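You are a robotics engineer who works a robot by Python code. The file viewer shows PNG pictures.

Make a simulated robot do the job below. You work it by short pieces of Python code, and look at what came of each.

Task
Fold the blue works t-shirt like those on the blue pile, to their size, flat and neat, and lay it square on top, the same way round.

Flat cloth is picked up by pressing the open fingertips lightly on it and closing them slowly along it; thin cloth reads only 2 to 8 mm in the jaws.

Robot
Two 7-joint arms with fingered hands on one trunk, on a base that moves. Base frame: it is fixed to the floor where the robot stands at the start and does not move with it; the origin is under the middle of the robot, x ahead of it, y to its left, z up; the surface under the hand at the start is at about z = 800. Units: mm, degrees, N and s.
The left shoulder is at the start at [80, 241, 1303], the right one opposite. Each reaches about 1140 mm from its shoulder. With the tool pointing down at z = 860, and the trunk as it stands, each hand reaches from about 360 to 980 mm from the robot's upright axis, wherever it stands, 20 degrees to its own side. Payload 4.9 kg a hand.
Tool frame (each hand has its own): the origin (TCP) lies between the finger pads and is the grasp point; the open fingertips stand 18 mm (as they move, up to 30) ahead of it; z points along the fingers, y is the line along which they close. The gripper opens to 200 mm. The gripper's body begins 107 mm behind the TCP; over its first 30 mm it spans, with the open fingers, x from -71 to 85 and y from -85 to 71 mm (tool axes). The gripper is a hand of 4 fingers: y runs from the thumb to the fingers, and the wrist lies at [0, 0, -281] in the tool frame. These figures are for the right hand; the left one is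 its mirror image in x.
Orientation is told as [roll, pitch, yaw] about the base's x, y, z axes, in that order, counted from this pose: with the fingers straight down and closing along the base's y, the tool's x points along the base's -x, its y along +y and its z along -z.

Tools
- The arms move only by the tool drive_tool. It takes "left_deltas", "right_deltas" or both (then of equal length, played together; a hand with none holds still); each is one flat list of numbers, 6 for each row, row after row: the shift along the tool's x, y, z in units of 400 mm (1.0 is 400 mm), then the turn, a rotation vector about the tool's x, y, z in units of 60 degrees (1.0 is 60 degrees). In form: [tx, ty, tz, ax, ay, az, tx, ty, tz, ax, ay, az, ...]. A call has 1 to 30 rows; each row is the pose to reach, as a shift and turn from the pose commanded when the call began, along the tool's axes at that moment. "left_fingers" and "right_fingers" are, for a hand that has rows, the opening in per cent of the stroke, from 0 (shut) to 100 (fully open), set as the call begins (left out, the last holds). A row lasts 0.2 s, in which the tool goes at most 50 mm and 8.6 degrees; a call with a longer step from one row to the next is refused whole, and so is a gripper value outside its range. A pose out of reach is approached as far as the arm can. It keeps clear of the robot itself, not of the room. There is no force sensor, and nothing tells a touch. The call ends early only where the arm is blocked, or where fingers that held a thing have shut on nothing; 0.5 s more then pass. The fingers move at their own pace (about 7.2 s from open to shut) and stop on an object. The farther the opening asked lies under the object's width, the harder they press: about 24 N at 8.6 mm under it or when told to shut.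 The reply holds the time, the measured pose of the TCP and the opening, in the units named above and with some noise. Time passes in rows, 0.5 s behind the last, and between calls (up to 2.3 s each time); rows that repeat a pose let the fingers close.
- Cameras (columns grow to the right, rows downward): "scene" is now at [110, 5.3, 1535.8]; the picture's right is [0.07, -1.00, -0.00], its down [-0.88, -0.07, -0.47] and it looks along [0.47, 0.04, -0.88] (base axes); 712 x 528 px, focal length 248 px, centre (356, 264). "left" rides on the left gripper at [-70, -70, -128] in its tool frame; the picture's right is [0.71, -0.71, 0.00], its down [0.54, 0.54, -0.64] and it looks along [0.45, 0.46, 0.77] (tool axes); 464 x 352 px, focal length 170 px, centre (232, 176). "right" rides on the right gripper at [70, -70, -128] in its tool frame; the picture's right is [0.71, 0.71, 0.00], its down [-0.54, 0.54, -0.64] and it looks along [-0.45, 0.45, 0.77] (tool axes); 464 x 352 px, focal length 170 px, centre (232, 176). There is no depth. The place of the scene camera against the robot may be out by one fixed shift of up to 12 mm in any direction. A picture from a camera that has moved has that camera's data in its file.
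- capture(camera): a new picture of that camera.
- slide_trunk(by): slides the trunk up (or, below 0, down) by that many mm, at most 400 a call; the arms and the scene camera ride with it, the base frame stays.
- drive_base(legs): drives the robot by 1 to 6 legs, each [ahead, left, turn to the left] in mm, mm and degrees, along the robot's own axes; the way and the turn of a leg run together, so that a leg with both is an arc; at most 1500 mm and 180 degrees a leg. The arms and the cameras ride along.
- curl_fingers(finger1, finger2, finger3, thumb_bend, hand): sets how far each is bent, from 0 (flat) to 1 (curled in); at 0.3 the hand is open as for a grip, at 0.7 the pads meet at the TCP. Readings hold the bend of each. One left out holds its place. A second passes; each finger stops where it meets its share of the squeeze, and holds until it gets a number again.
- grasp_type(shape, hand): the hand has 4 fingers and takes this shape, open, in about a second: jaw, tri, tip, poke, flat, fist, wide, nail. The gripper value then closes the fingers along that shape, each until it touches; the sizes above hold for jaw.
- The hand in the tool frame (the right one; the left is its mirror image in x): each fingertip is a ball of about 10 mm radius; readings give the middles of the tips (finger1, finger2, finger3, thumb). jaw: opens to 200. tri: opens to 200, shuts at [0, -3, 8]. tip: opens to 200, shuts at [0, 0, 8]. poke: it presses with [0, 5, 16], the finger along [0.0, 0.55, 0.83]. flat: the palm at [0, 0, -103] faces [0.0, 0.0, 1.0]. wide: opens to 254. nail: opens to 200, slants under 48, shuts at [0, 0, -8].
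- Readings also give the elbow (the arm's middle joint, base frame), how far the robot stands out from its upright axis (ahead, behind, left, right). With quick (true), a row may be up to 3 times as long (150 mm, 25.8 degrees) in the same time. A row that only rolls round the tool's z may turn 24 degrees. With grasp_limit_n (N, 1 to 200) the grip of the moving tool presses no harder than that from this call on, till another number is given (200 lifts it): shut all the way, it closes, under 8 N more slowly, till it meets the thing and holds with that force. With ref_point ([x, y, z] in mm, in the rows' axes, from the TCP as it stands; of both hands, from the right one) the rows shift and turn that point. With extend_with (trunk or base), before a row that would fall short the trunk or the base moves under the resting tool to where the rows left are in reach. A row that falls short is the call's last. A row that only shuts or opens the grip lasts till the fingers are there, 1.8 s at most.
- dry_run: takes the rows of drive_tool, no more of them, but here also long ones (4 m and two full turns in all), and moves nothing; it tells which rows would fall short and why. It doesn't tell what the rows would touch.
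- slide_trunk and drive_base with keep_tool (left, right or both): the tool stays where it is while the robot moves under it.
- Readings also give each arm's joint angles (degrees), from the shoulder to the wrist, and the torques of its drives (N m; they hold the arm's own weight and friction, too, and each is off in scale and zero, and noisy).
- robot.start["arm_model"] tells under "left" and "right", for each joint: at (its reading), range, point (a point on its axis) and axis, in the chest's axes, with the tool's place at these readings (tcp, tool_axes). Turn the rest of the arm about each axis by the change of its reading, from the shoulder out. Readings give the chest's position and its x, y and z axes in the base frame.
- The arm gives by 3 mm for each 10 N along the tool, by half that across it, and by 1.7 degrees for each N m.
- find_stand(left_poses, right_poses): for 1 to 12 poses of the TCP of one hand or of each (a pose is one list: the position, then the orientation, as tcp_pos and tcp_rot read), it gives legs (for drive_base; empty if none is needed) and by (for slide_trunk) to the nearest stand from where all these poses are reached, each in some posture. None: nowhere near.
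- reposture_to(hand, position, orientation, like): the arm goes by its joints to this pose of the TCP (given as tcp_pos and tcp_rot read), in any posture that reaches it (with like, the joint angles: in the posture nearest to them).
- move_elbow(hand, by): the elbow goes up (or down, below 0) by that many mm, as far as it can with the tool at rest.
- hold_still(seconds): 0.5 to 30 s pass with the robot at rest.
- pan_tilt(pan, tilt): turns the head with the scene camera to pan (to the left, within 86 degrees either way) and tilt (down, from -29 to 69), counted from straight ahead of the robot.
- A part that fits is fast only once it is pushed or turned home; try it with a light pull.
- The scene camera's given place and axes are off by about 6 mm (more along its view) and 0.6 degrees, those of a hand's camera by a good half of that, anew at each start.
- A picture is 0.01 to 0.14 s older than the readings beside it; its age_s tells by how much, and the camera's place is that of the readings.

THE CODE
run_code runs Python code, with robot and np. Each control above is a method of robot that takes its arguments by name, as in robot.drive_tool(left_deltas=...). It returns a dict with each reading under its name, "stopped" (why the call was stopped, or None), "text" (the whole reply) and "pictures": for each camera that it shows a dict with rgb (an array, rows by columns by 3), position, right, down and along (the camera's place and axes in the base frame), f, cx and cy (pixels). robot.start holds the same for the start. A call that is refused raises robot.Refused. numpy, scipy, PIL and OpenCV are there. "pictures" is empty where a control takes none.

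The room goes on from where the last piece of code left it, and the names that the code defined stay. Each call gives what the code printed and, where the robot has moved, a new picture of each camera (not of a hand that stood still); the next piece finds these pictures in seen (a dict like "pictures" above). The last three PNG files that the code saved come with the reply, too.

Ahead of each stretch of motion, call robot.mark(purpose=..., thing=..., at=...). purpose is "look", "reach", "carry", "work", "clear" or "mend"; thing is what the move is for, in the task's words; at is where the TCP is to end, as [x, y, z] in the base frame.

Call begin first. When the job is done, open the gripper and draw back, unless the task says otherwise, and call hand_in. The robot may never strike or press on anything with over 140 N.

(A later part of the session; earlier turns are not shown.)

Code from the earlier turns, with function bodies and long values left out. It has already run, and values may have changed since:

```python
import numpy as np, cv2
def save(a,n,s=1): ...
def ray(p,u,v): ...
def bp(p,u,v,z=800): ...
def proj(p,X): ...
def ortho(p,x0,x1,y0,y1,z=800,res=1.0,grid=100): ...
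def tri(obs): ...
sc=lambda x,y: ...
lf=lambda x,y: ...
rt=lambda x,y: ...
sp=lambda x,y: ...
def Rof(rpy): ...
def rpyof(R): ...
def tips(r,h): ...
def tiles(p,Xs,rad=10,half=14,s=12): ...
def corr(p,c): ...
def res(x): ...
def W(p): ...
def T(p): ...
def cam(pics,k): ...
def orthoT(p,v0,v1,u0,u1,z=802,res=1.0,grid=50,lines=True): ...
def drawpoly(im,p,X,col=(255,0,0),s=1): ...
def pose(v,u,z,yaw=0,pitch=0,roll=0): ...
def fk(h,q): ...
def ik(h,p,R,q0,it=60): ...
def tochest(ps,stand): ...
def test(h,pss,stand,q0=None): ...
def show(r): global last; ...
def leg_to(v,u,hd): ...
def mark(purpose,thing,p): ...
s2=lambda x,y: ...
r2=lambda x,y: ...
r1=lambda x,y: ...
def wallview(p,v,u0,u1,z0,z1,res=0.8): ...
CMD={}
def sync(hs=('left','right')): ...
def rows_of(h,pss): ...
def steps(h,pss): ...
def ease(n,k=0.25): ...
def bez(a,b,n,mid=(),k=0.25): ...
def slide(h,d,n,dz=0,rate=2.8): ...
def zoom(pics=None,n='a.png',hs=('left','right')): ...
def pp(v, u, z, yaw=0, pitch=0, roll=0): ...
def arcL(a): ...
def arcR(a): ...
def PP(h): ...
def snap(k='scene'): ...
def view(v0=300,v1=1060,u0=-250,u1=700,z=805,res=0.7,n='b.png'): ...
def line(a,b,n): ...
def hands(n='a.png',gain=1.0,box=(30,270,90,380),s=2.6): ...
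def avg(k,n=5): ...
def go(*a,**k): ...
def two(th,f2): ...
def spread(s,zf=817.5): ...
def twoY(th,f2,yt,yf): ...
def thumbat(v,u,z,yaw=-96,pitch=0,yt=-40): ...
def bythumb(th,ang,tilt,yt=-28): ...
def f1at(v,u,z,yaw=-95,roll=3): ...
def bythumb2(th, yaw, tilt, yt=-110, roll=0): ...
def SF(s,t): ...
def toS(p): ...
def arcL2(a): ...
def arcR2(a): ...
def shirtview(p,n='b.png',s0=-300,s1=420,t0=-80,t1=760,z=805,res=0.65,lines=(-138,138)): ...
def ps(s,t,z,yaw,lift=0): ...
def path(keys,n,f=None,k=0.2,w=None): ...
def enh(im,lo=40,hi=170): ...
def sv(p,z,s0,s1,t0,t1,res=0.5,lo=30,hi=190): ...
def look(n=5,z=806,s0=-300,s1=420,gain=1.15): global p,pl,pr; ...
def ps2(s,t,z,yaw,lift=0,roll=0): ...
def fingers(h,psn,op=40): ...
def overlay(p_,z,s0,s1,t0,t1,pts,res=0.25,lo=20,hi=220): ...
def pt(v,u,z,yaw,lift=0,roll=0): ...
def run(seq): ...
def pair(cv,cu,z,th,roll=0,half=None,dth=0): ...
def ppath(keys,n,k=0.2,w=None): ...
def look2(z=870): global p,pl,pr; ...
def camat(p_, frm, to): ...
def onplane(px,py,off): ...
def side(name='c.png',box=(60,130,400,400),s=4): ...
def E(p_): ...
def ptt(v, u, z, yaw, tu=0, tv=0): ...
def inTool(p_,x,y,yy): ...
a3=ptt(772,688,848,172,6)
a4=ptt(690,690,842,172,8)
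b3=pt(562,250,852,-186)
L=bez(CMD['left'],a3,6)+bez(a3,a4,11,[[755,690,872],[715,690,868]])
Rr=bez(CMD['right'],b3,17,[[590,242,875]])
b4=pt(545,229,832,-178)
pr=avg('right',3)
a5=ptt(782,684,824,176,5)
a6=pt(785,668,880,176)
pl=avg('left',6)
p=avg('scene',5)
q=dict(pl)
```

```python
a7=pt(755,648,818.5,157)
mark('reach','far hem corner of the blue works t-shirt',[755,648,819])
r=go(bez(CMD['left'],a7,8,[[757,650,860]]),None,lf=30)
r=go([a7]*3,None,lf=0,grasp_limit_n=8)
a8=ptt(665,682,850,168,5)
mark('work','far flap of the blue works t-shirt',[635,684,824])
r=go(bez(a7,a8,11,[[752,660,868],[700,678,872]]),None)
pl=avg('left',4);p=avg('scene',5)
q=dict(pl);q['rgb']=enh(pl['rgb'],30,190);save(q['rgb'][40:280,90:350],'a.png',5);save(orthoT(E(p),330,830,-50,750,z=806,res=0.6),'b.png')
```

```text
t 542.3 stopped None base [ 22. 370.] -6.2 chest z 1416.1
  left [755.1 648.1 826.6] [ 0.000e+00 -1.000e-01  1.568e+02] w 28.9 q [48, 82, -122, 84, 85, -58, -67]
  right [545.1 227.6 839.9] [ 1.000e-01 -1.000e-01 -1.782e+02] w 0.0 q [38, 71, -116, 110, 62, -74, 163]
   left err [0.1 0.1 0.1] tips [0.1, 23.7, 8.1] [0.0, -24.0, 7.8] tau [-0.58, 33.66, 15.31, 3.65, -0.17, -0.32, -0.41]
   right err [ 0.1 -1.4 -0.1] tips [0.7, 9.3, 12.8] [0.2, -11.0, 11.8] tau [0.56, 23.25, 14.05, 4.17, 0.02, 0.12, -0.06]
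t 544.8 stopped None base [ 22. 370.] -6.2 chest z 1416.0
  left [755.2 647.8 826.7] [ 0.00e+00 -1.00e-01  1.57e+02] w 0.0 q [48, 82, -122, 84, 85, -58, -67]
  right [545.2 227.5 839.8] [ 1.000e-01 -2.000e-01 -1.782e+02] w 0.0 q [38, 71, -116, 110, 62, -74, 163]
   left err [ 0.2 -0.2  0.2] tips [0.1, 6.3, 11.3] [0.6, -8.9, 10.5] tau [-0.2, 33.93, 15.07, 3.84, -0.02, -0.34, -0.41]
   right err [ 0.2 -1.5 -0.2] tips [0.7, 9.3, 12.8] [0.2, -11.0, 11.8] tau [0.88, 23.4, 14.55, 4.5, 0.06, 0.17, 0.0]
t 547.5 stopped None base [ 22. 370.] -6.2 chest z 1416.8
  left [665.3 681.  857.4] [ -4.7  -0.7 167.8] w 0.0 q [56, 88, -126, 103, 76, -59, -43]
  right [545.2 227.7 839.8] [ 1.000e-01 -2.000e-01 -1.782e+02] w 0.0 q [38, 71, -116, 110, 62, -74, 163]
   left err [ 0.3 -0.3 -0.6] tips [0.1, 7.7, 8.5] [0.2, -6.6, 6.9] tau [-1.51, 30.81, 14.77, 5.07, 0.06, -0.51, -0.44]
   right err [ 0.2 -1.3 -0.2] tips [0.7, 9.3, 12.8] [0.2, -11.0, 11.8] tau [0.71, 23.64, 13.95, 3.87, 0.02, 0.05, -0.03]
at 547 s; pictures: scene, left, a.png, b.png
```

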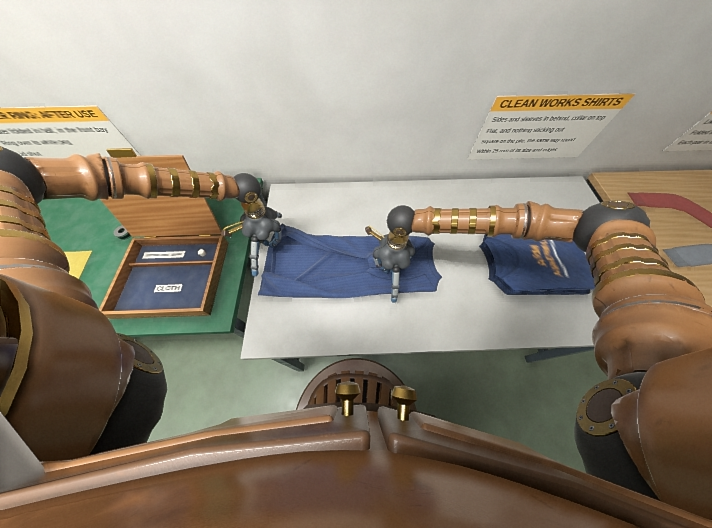

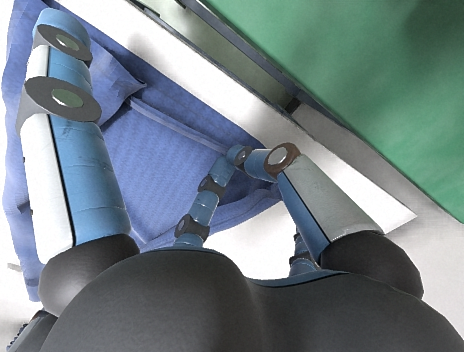

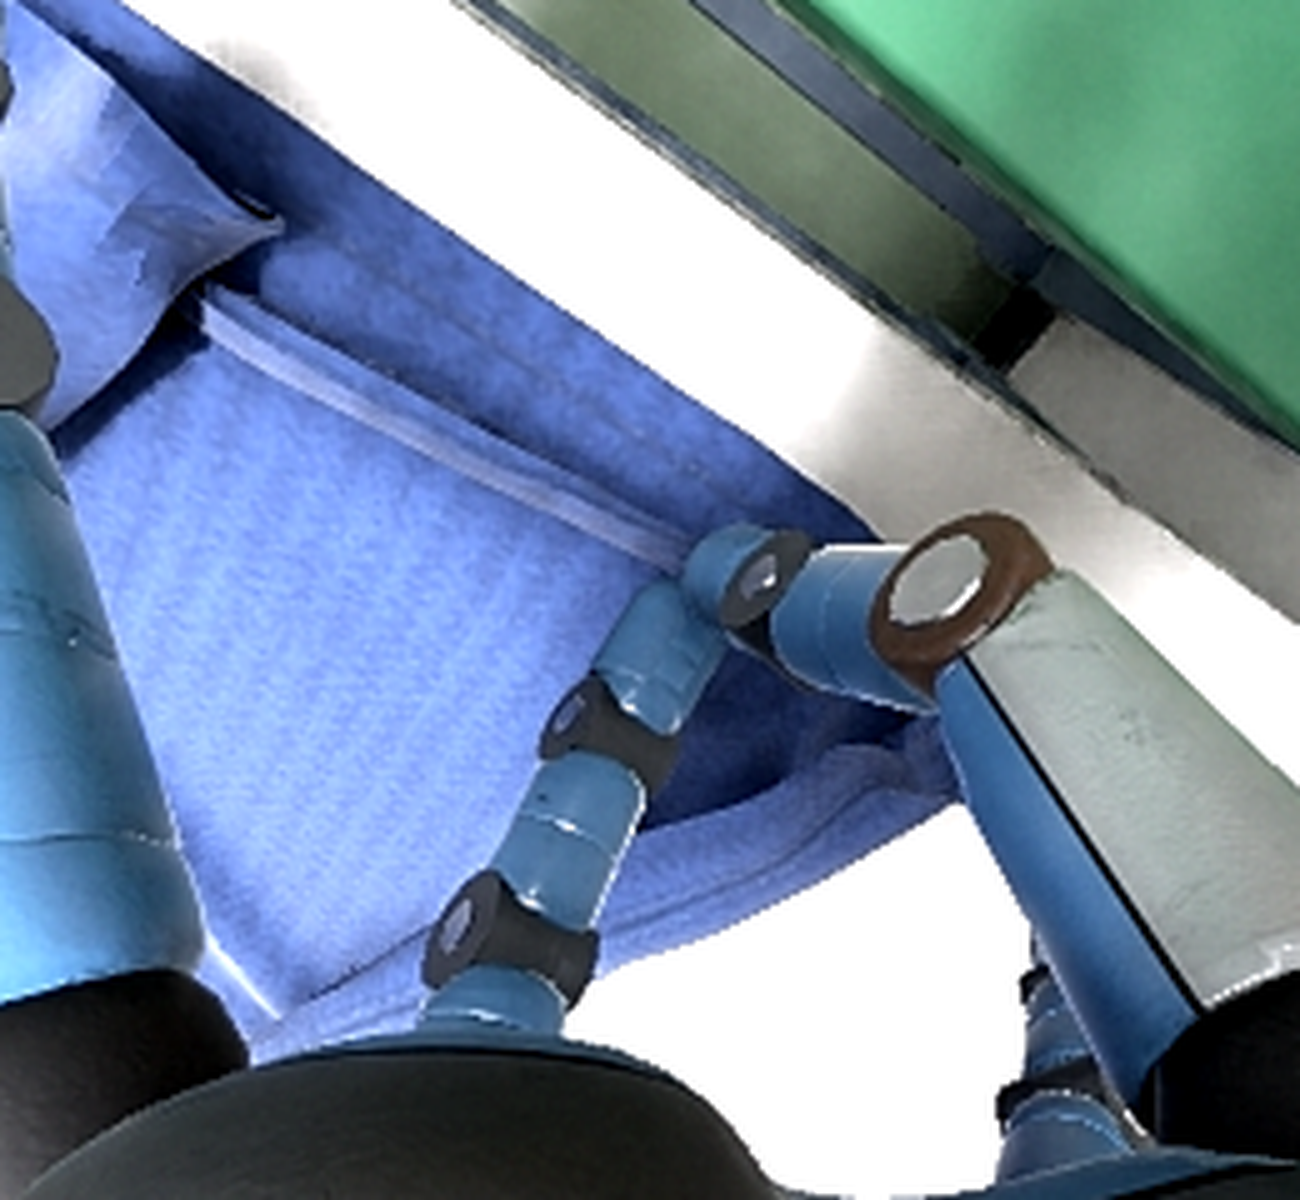

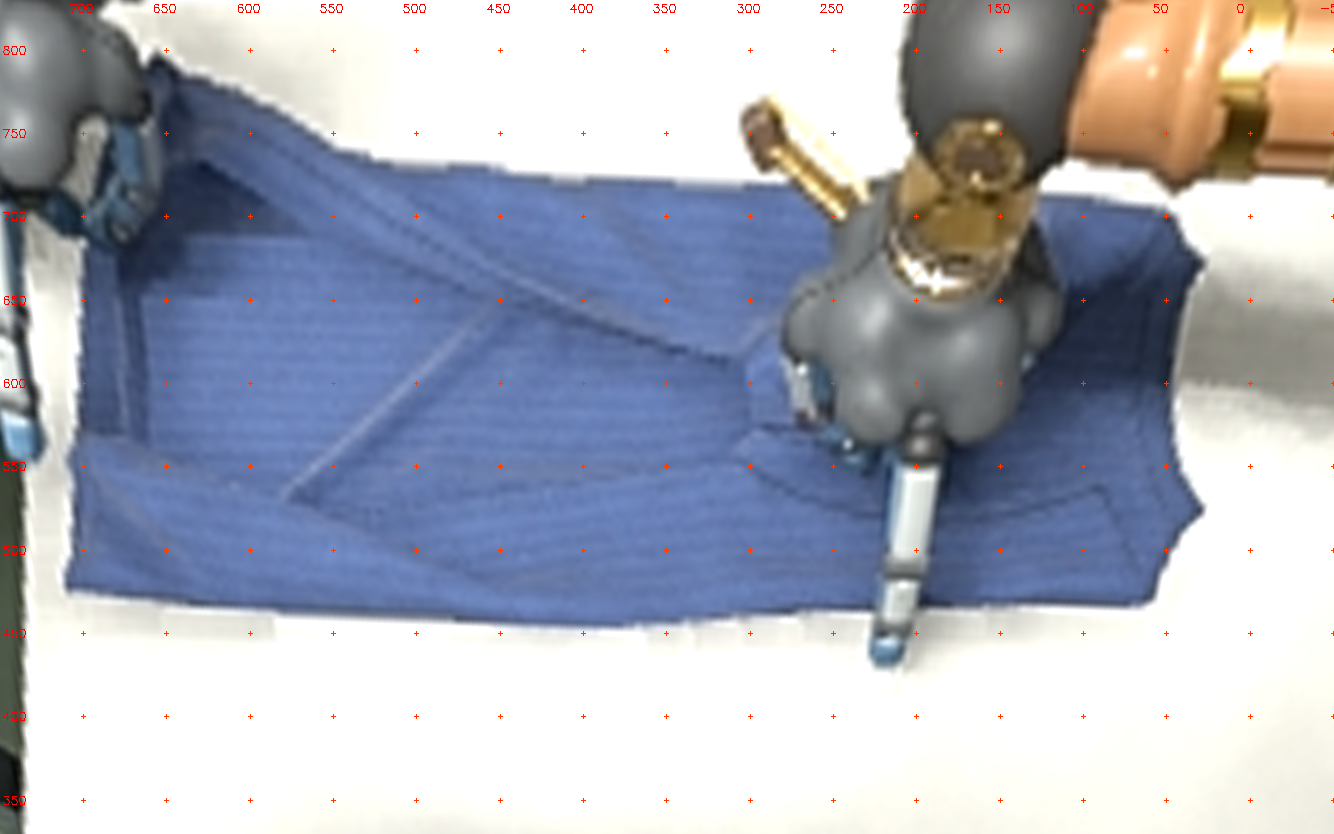

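```python
a9=pt(752,640,845,157)
mark('mend','far hem corner of the blue works t-shirt',[750,640,816])
r=go(bez(CMD['left'],a9,9,[[720,660,885]]),None,lf=42)
pl=avg('left',5)
q=dict(pl);q['rgb']=enh(pl['rgb'],30,190);save(q['rgb'][60:260,110:330],'a.png',6);save(orthoT(q,660,840,540,720,z=812,res=0.2),'c.png');print(T(pl['position']))
```

```text
t 549.7 stopped None base [ 22. 370.] -6.2 chest z 1416.0
  left [752.5 639.5 852.4] [  0.   -0.2 157. ] w 42.4 q [48, 85, -121, 87, 86, -59, -66]
  right [545.1 227.6 839.8] [ 1.000e-01 -1.000e-01 -1.782e+02] w 0.0 q [38, 71, -116, 110, 62, -74, 163]
   left err [ 0.5 -0.5 -0.6] tips [0.0, 31.2, 7.6] [0.1, -31.7, 7.9] tau [-0.16, 33.51, 14.96, 3.74, -0.1, -0.29, -0.33]
   right err [ 0.1 -1.4 -0.2] tips [0.7, 9.3, 12.8] [0.2, -11.0, 11.8] tau [0.54, 24.04, 14.52, 3.34, 0.06, 0.09, -0.05]
[716.90515284 729.10785503 980.4861609 ]
at 550 s; pictures: scene, left, a.png, c.png
```

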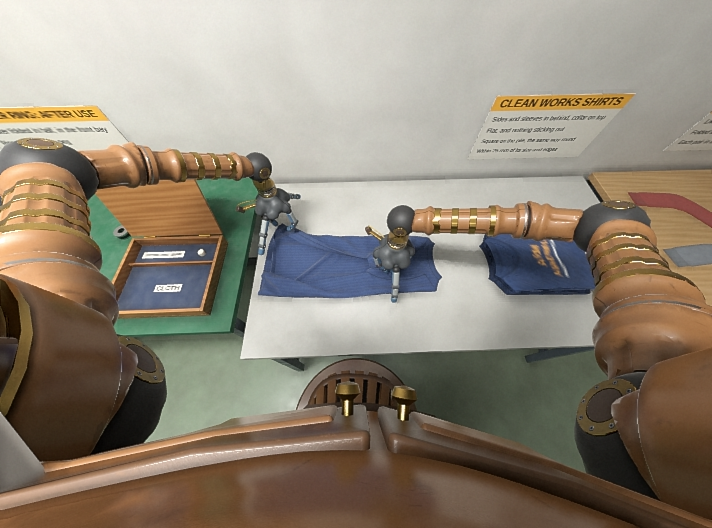

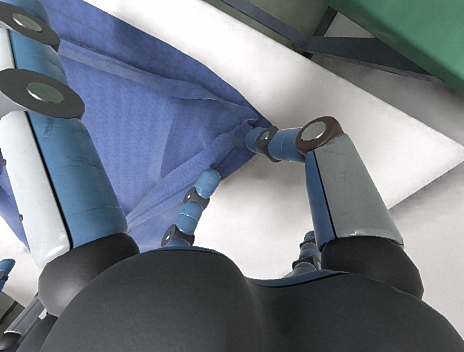

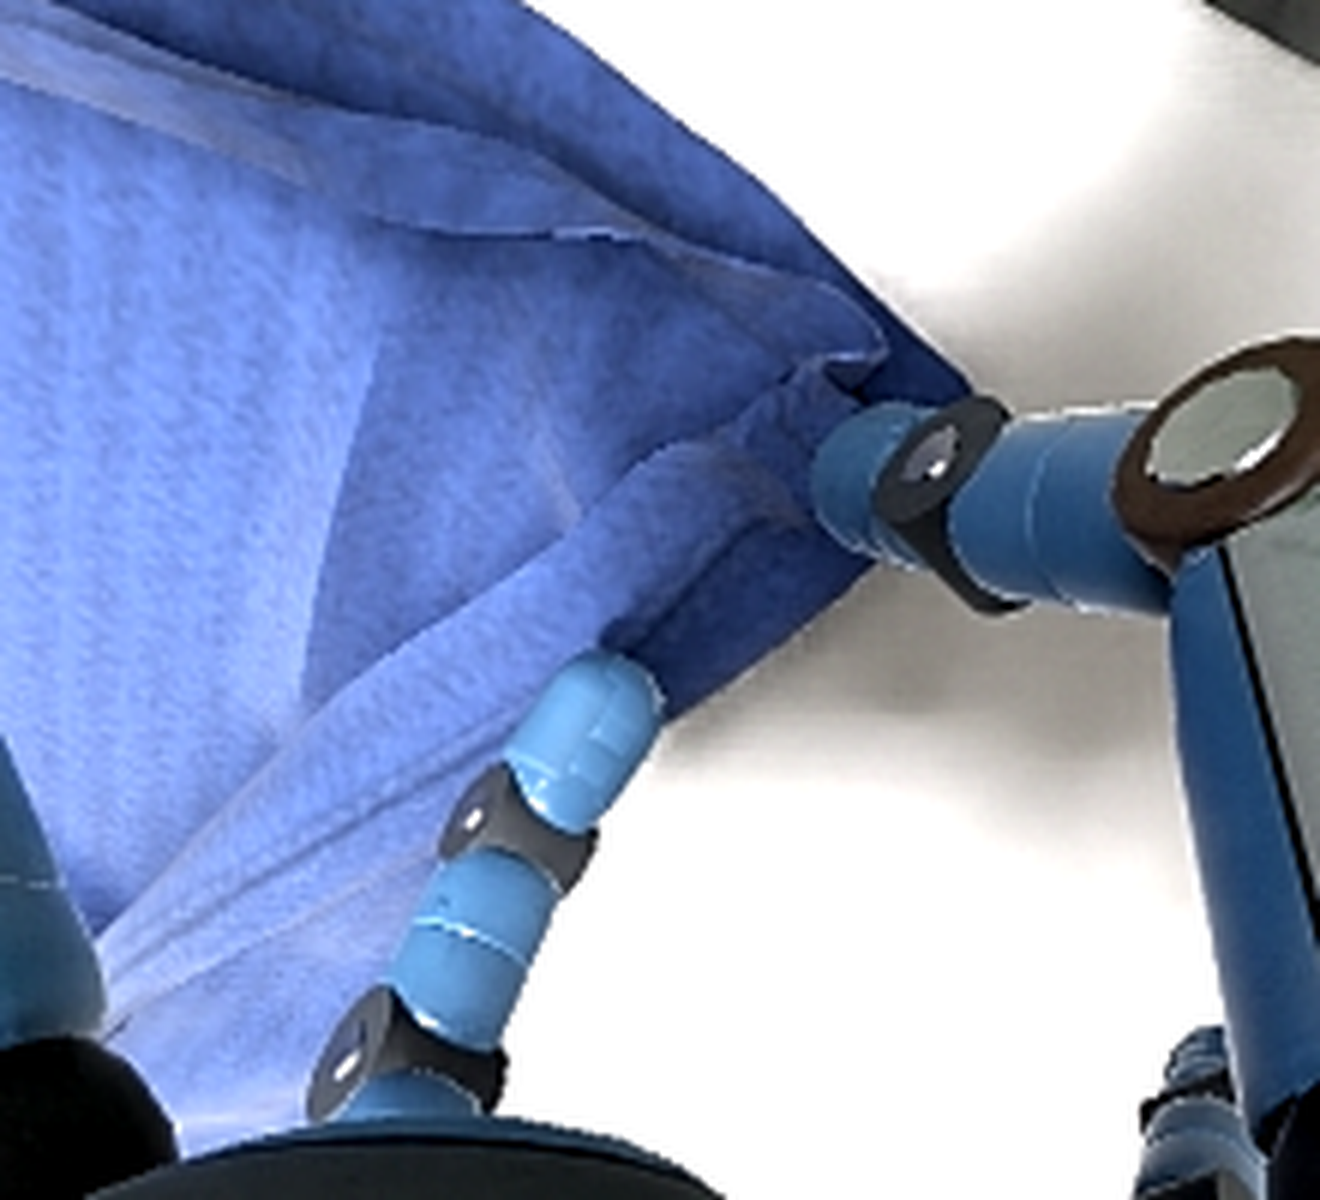

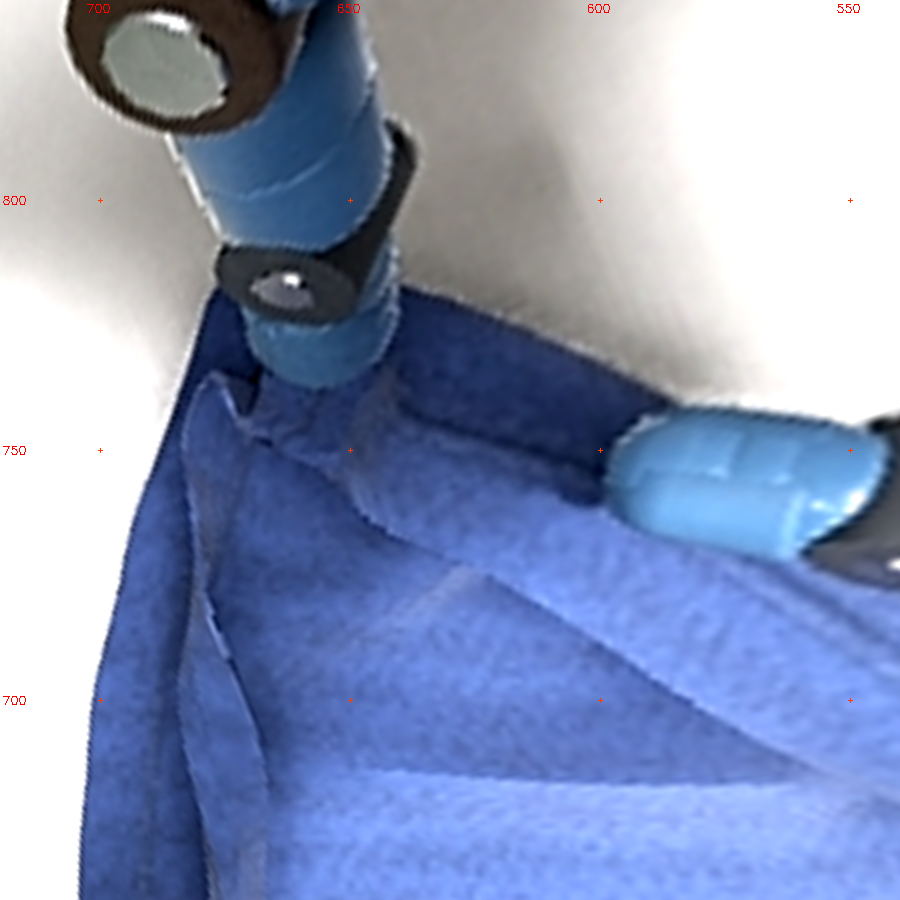

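```python
a7=pt(772,650,814.6,165)
r=go(bez(CMD['left'],a7,6,[[772,650,835]]),None)
r=go([a7]*3,None,lf=0,grasp_limit_n=8)
a8=ptt(662,684,842,168,6)
mark('work','far flap of the blue works t-shirt',[650,684,826])
r=go(bez(a7,a8,12,[[775,668,860],[715,684,875]]),None)
pl=avg('left',4);p=avg('scene',5)
q=dict(pl);q['rgb']=enh(pl['rgb'],30,190);save(q['rgb'][40:280,90:350],'a.png',5);save(orthoT(E(p),330,830,-50,750,z=806,res=0.6),'b.png')
```

```text
t 551.4 stopped None base [ 22. 370.] -6.2 chest z 1416.0
  left [772.1 649.9 822.4] [ -0.2   0.2 165. ] w 42.4 q [47, 81, -121, 80, 85, -58, -62]
  right [545.1 227.6 839.9] [ 1.000e-01 -1.000e-01 -1.782e+02] w 0.0 q [38, 71, -116, 110, 62, -74, 163]
   left err [ 0.1 -0.1 -0.2] tips [0.0, 31.2, 7.6] [0.1, -31.7, 7.9] tau [-1.52, 33.69, 15.54, 3.63, -0.1, -0.33, -0.37]
   right err [ 0.1 -1.4 -0.1] tips [0.7, 9.3, 12.8] [0.2, -11.0, 11.8] tau [0.44, 24.17, 14.28, 3.94, 0.0, 0.12, -0.03]
t 554.4 stopped None base [ 22. 370.] -6.2 chest z 1416.0
  left [772.3 650.2 824.4] [0.000e+00 1.000e-01 1.649e+02] w 0.0 q [47, 81, -121, 80, 86, -58, -62]
  right [545.1 227.4 839.8] [ 0.000e+00 -1.000e-01 -1.782e+02] w 0.0 q [38, 71, -116, 110, 62, -74, 163]
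   left err [0.3 0.2 1.8] tips [0.3, 9.3, 12.9] [-0.3, -8.9, 12.4] tau [-1.22, 31.89, 13.26, 3.84, -0.17, -0.17, -0.38]
   right err [ 0.1 -1.6 -0.2] tips [0.7, 9.3, 12.8] [0.2, -11.0, 11.8] tau [0.57, 24.19, 14.24, 3.98, 0.03, 0.07, 0.01]
t 557.5 stopped None base [ 22. 370.] -6.2 chest z 1415.6
  left [662.2 683.4 849.6] [ -5.7  -1.1 167.8] w 0.0 q [55, 88, -127, 102, 75, -59, -42]
  right [545.2 227.7 839.8] [ 1.000e-01 -2.000e-01 -1.782e+02] w 0.0 q [38, 71, -116, 110, 62, -74, 163]
   left err [ 0.2  0.3 -0.4] tips [0.3, 9.3, 12.9] [-0.3, -8.9, 12.4] tau [-0.77, 30.35, 13.88, 4.55, -0.13, -0.58, -0.34]
   right err [ 0.2 -1.3 -0.2] tips [0.7, 9.3, 12.8] [0.2, -11.0, 11.8] tau [0.88, 23.99, 14.69, 4.21, -0.03, 0.1, -0.09]
at 557 s; pictures: scene, left, a.png, b.png
```

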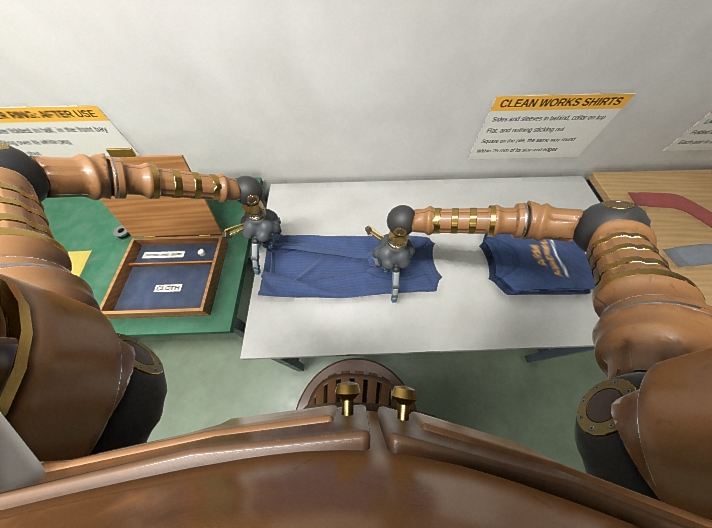

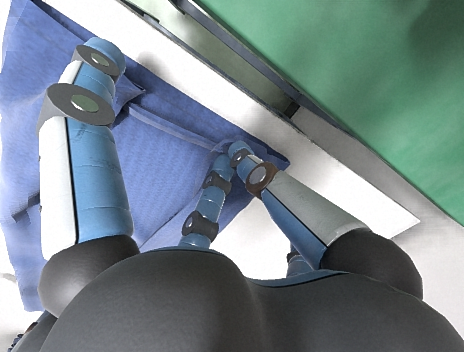

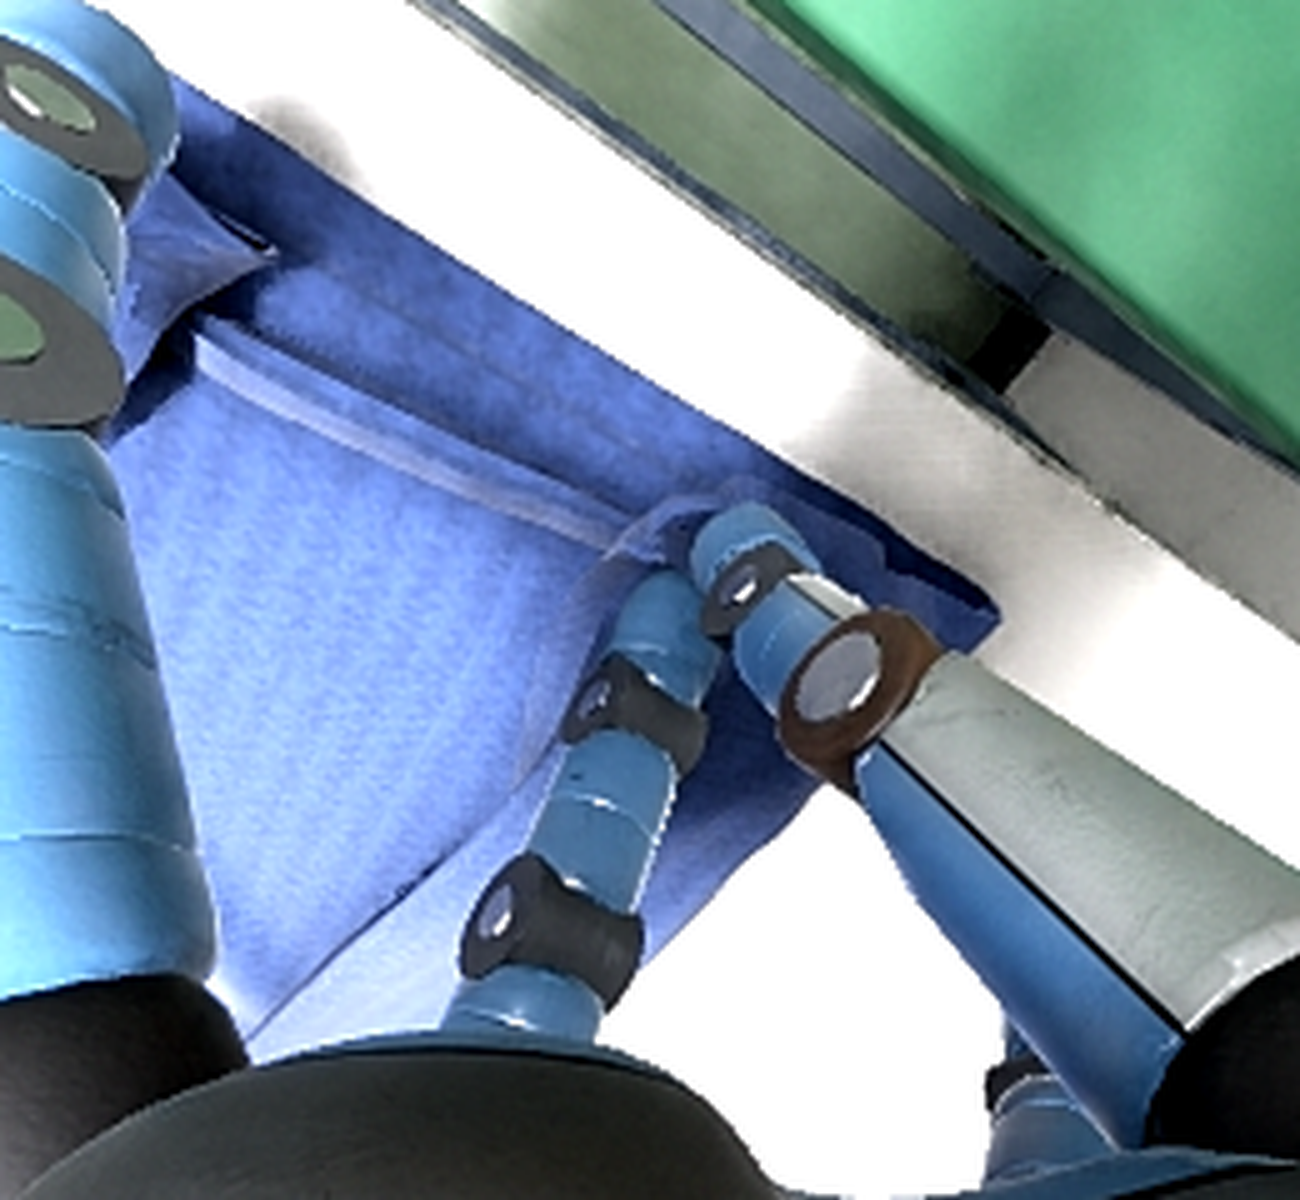

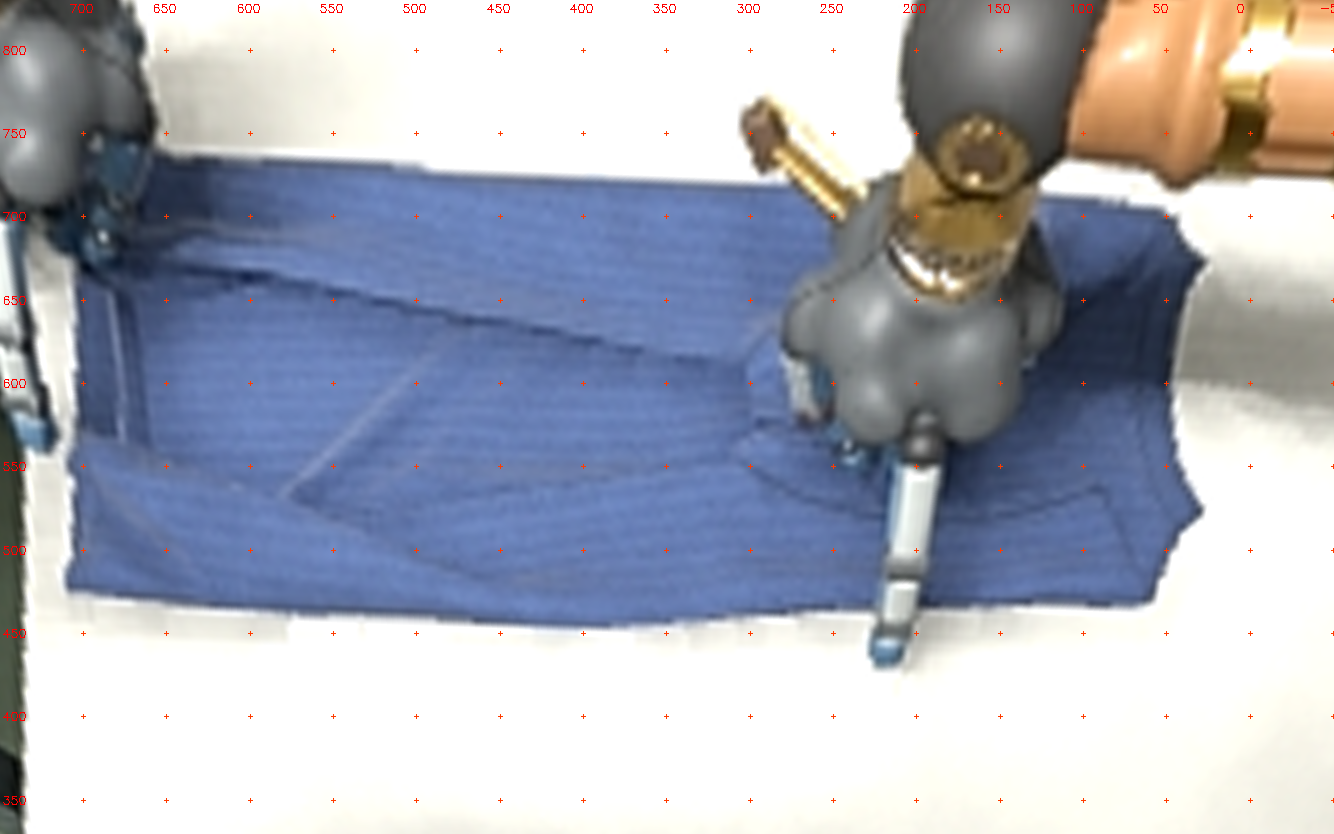

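```python
a9=ptt(640,684,825,172,7);b5=pt(540,229,823,-178)
r=go(bez(CMD['left'],a9,5),bez(CMD['right'],b5,5))
mark('clear','far flap of the blue works t-shirt',[640,660,930])
r=go([a9]*12,[b5]*12,lf=36,rf=85)
a10=ptt(660,640,935,172,0);b6=pt(500,150,930,-165)
r=go(bez(a9,a10,8,[[640,680,890]]),bez(b5,b6,8,[[540,229,890]]))
pl=avg('left',4);pr=avg('right',4);p=avg('scene',6)
save(np.hstack([pl['rgb'],pr['rgb']]),'c.png',2);save(orthoT(E(p),330,830,-50,750,z=806,res=0.6),'b.png');save(enh(pr['rgb'][0:220,120:464],20,170),'a.png',4)
```

```text
t 559.0 stopped None base [ 22. 370.] -6.2 chest z 1415.6
  left [640.7 683.3 832.9] [ -6.8  -1.  172. ] w 0.0 q [55, 87, -128, 104, 71, -60, -35]
  right [540.2 227.7 830.7] [ 1.000e-01 -1.000e-01 -1.782e+02] w 0.0 q [38, 70, -116, 110, 61, -74, 163]
   left err [ 0.7  0.2 -0. ] tips [0.3, 9.3, 12.9] [-0.3, -8.9, 12.4] tau [-0.79, 29.47, 14.28, 5.38, -0.16, -0.6, -0.4]
   right err [ 0.2 -1.3 -0.3] tips [0.7, 9.3, 12.8] [0.2, -11.0, 11.8] tau [1.01, 22.02, 13.6, 4.03, 0.22, 0.2, -0.05]
t 562.6 stopped None base [ 22. 370.] -6.2 chest z 1415.6
  left [640.6 683.  832.8] [ -6.8  -1.  172. ] w 37.1 q [55, 87, -128, 104, 71, -60, -35]
  right [539.9 227.8 830.2] [ 1.000e-01 -2.000e-01 -1.782e+02] w 74.7 q [38, 70, -116, 110, 61, -74, 163]
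   left err [ 0.6 -0.  -0.1] tips [-0.5, 28.1, 8.3] [-0.1, -28.2, 8.5] tau [-1.03, 30.08, 14.37, 5.37, -0.14, -0.66, -0.31]
   right err [-0.1 -1.2 -0.8] tips [-0.2, 49.1, 6.8] [0.1, -41.8, 6.6] tau [0.07, 23.45, 14.14, 4.55, -0.01, 0.15, 0.0]
t 564.7 stopped None base [ 22. 370.] -6.2 chest z 1418.0
  left [660.5 639.5 942.8] [-2.000e-01  1.000e-01  1.721e+02] w 37.1 q [58, 94, -119, 110, 83, -62, -39]
  right [499.7 148.7 937.1] [   0.3    0.2 -165. ] w 82.7 q [50, 82, -114, 126, 68, -76, 150]
   left err [ 0.5 -0.5 -0.2] tips [-0.5, 28.1, 8.3] [-0.1, -28.2, 8.5] tau [-0.59, 29.86, 15.1, 3.81, -0.11, -0.23, -0.47]
   right err [-0.3 -1.3 -0.9] tips [0.3, 51.1, 7.4] [0.2, -51.8, 8.0] tau [0.15, 23.22, 13.88, 3.12, 0.09, 0.05, 0.1]
at 565 s; pictures: scene, right, left, c.png, b.png, a.png
```

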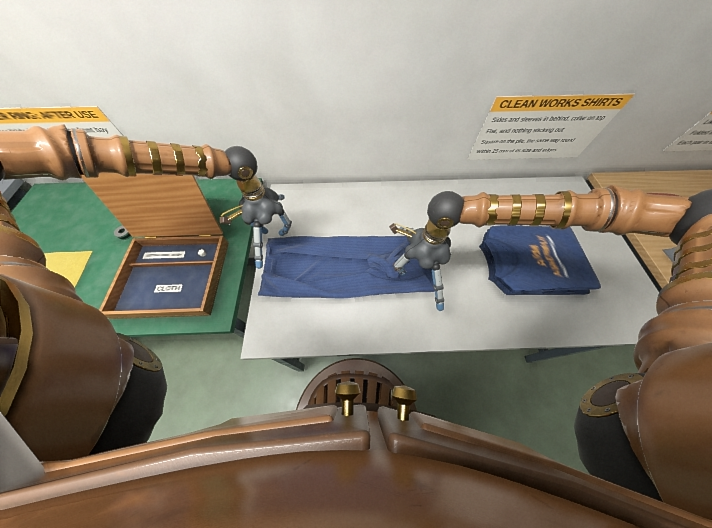

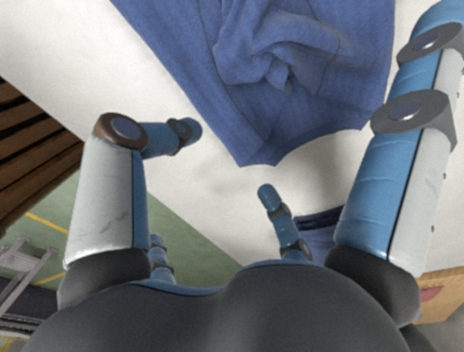

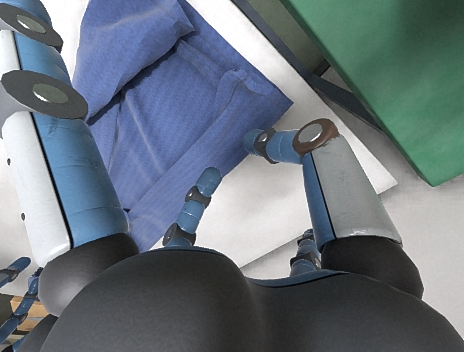

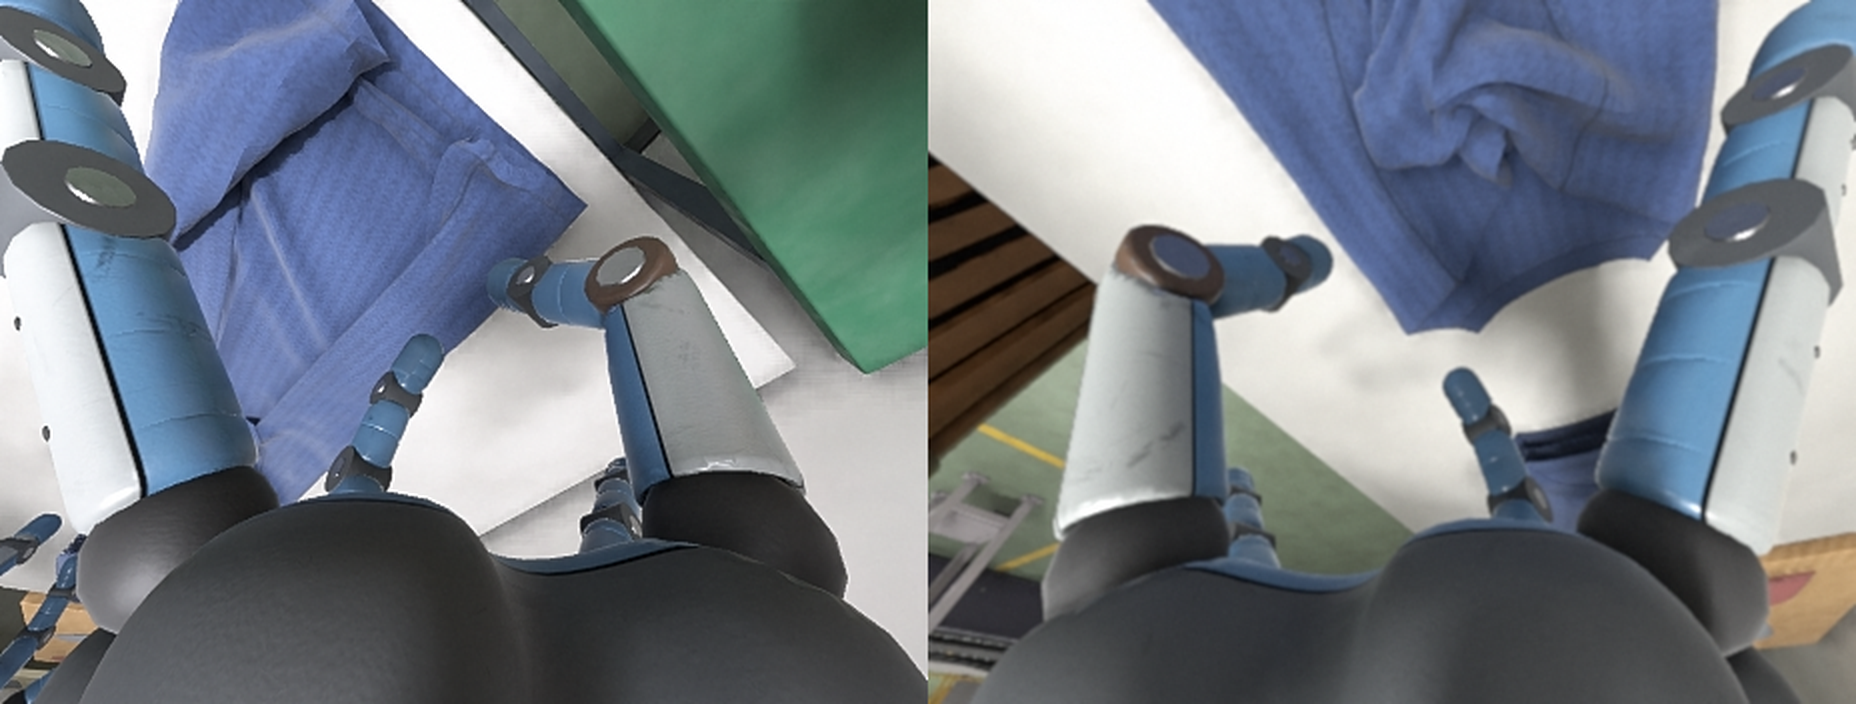

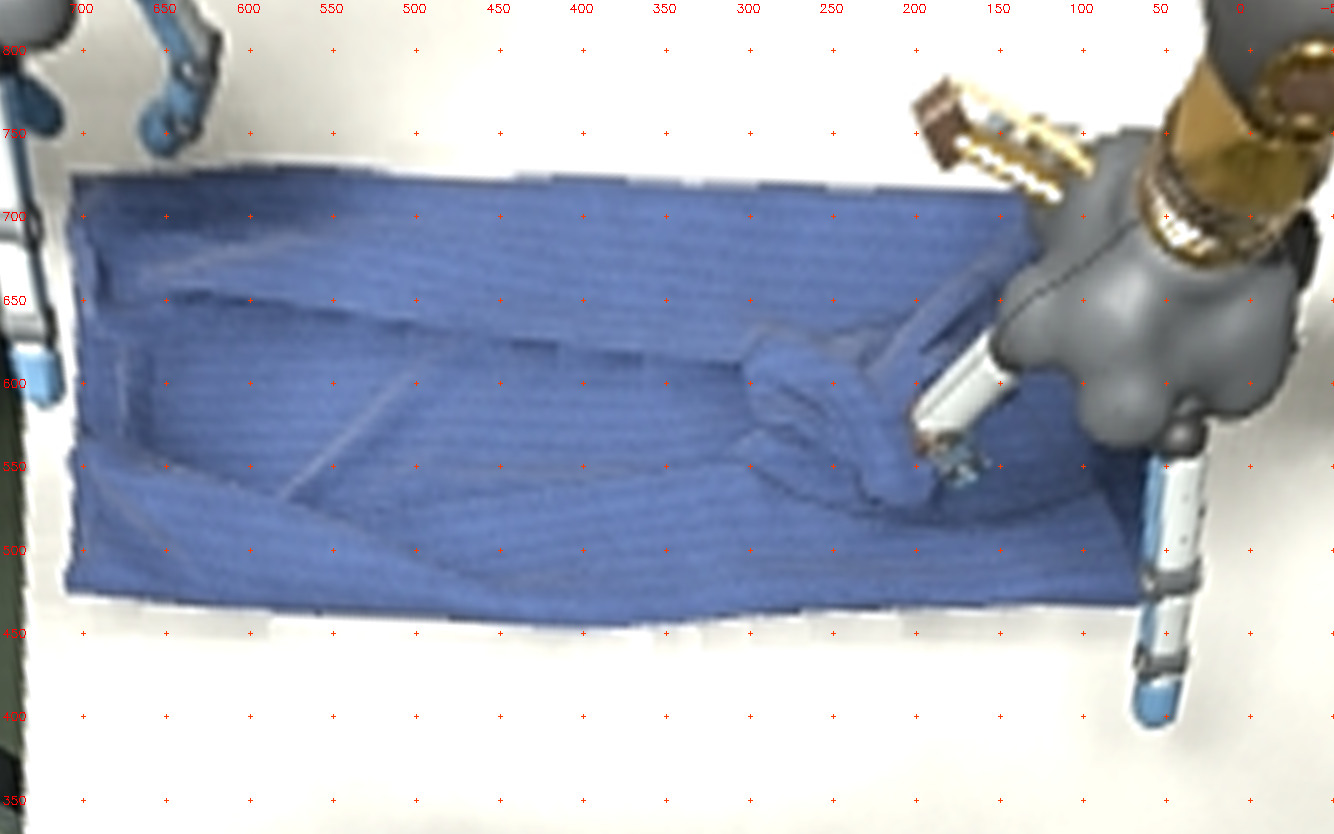

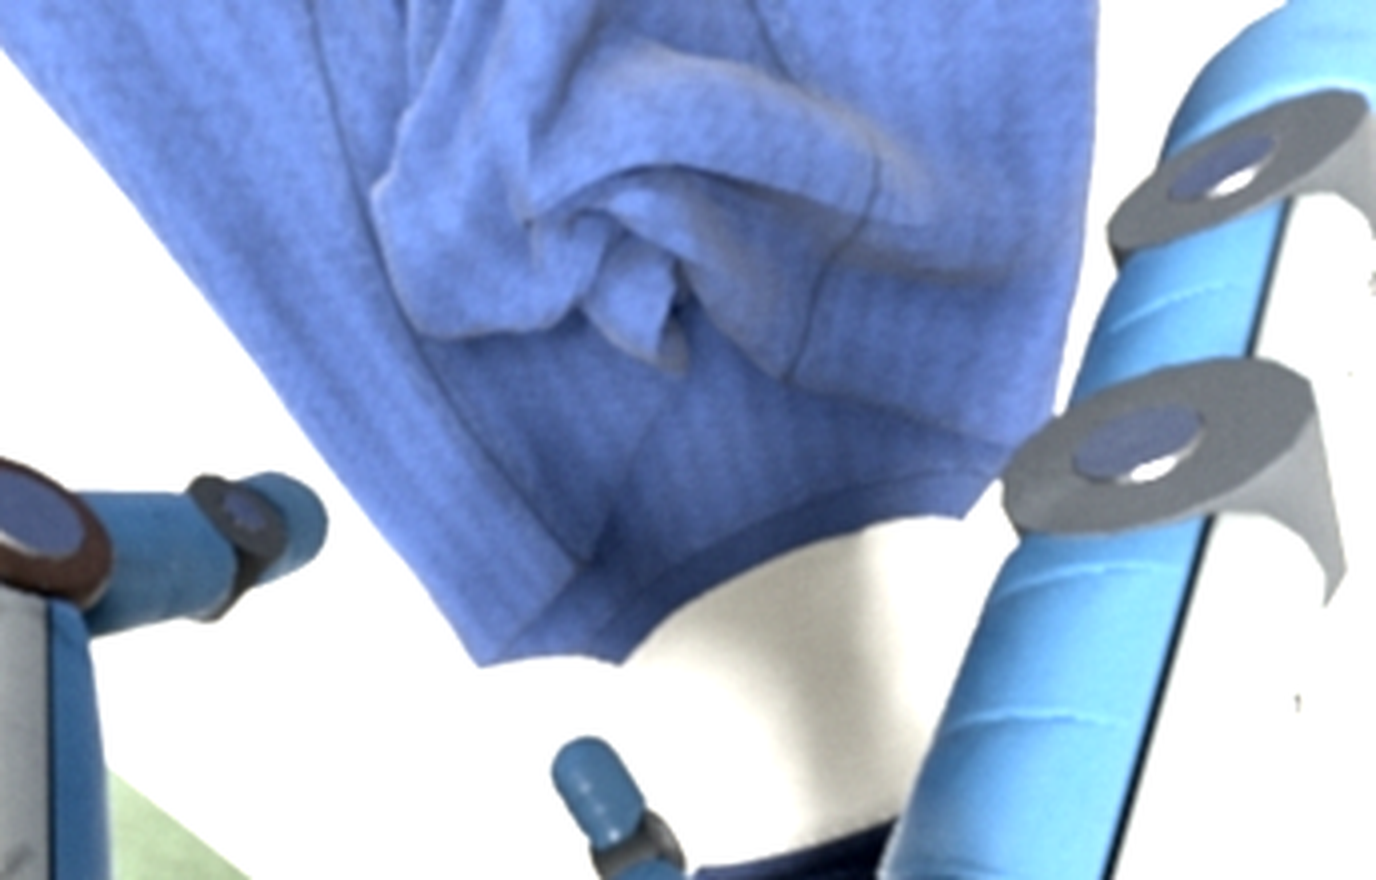

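```python
q=dict(pr);q['rgb']=enh(pr['rgb'],20,170);save(np.hstack([orthoT(q,440,760,0,330,z=z,res=0.45) for z in (808,822)]),'a.png');print(T(pr['position']))
save(orthoT(E(p),440,760,0,330,z=808,res=0.35),'b.png')
ql_=dict(pl);ql_['rgb']=enh(pl['rgb'],30,190);save(orthoT(ql_,440,760,430,730,z=808,res=0.3),'c.png');print(T(pl['position']))
```

```text
[ 546.2760038   237.76256847 1063.4623159 ]
[ 601.89098007  716.2813391  1070.78891217]
at 565 s; pictures: a.png, b.png, c.png
```

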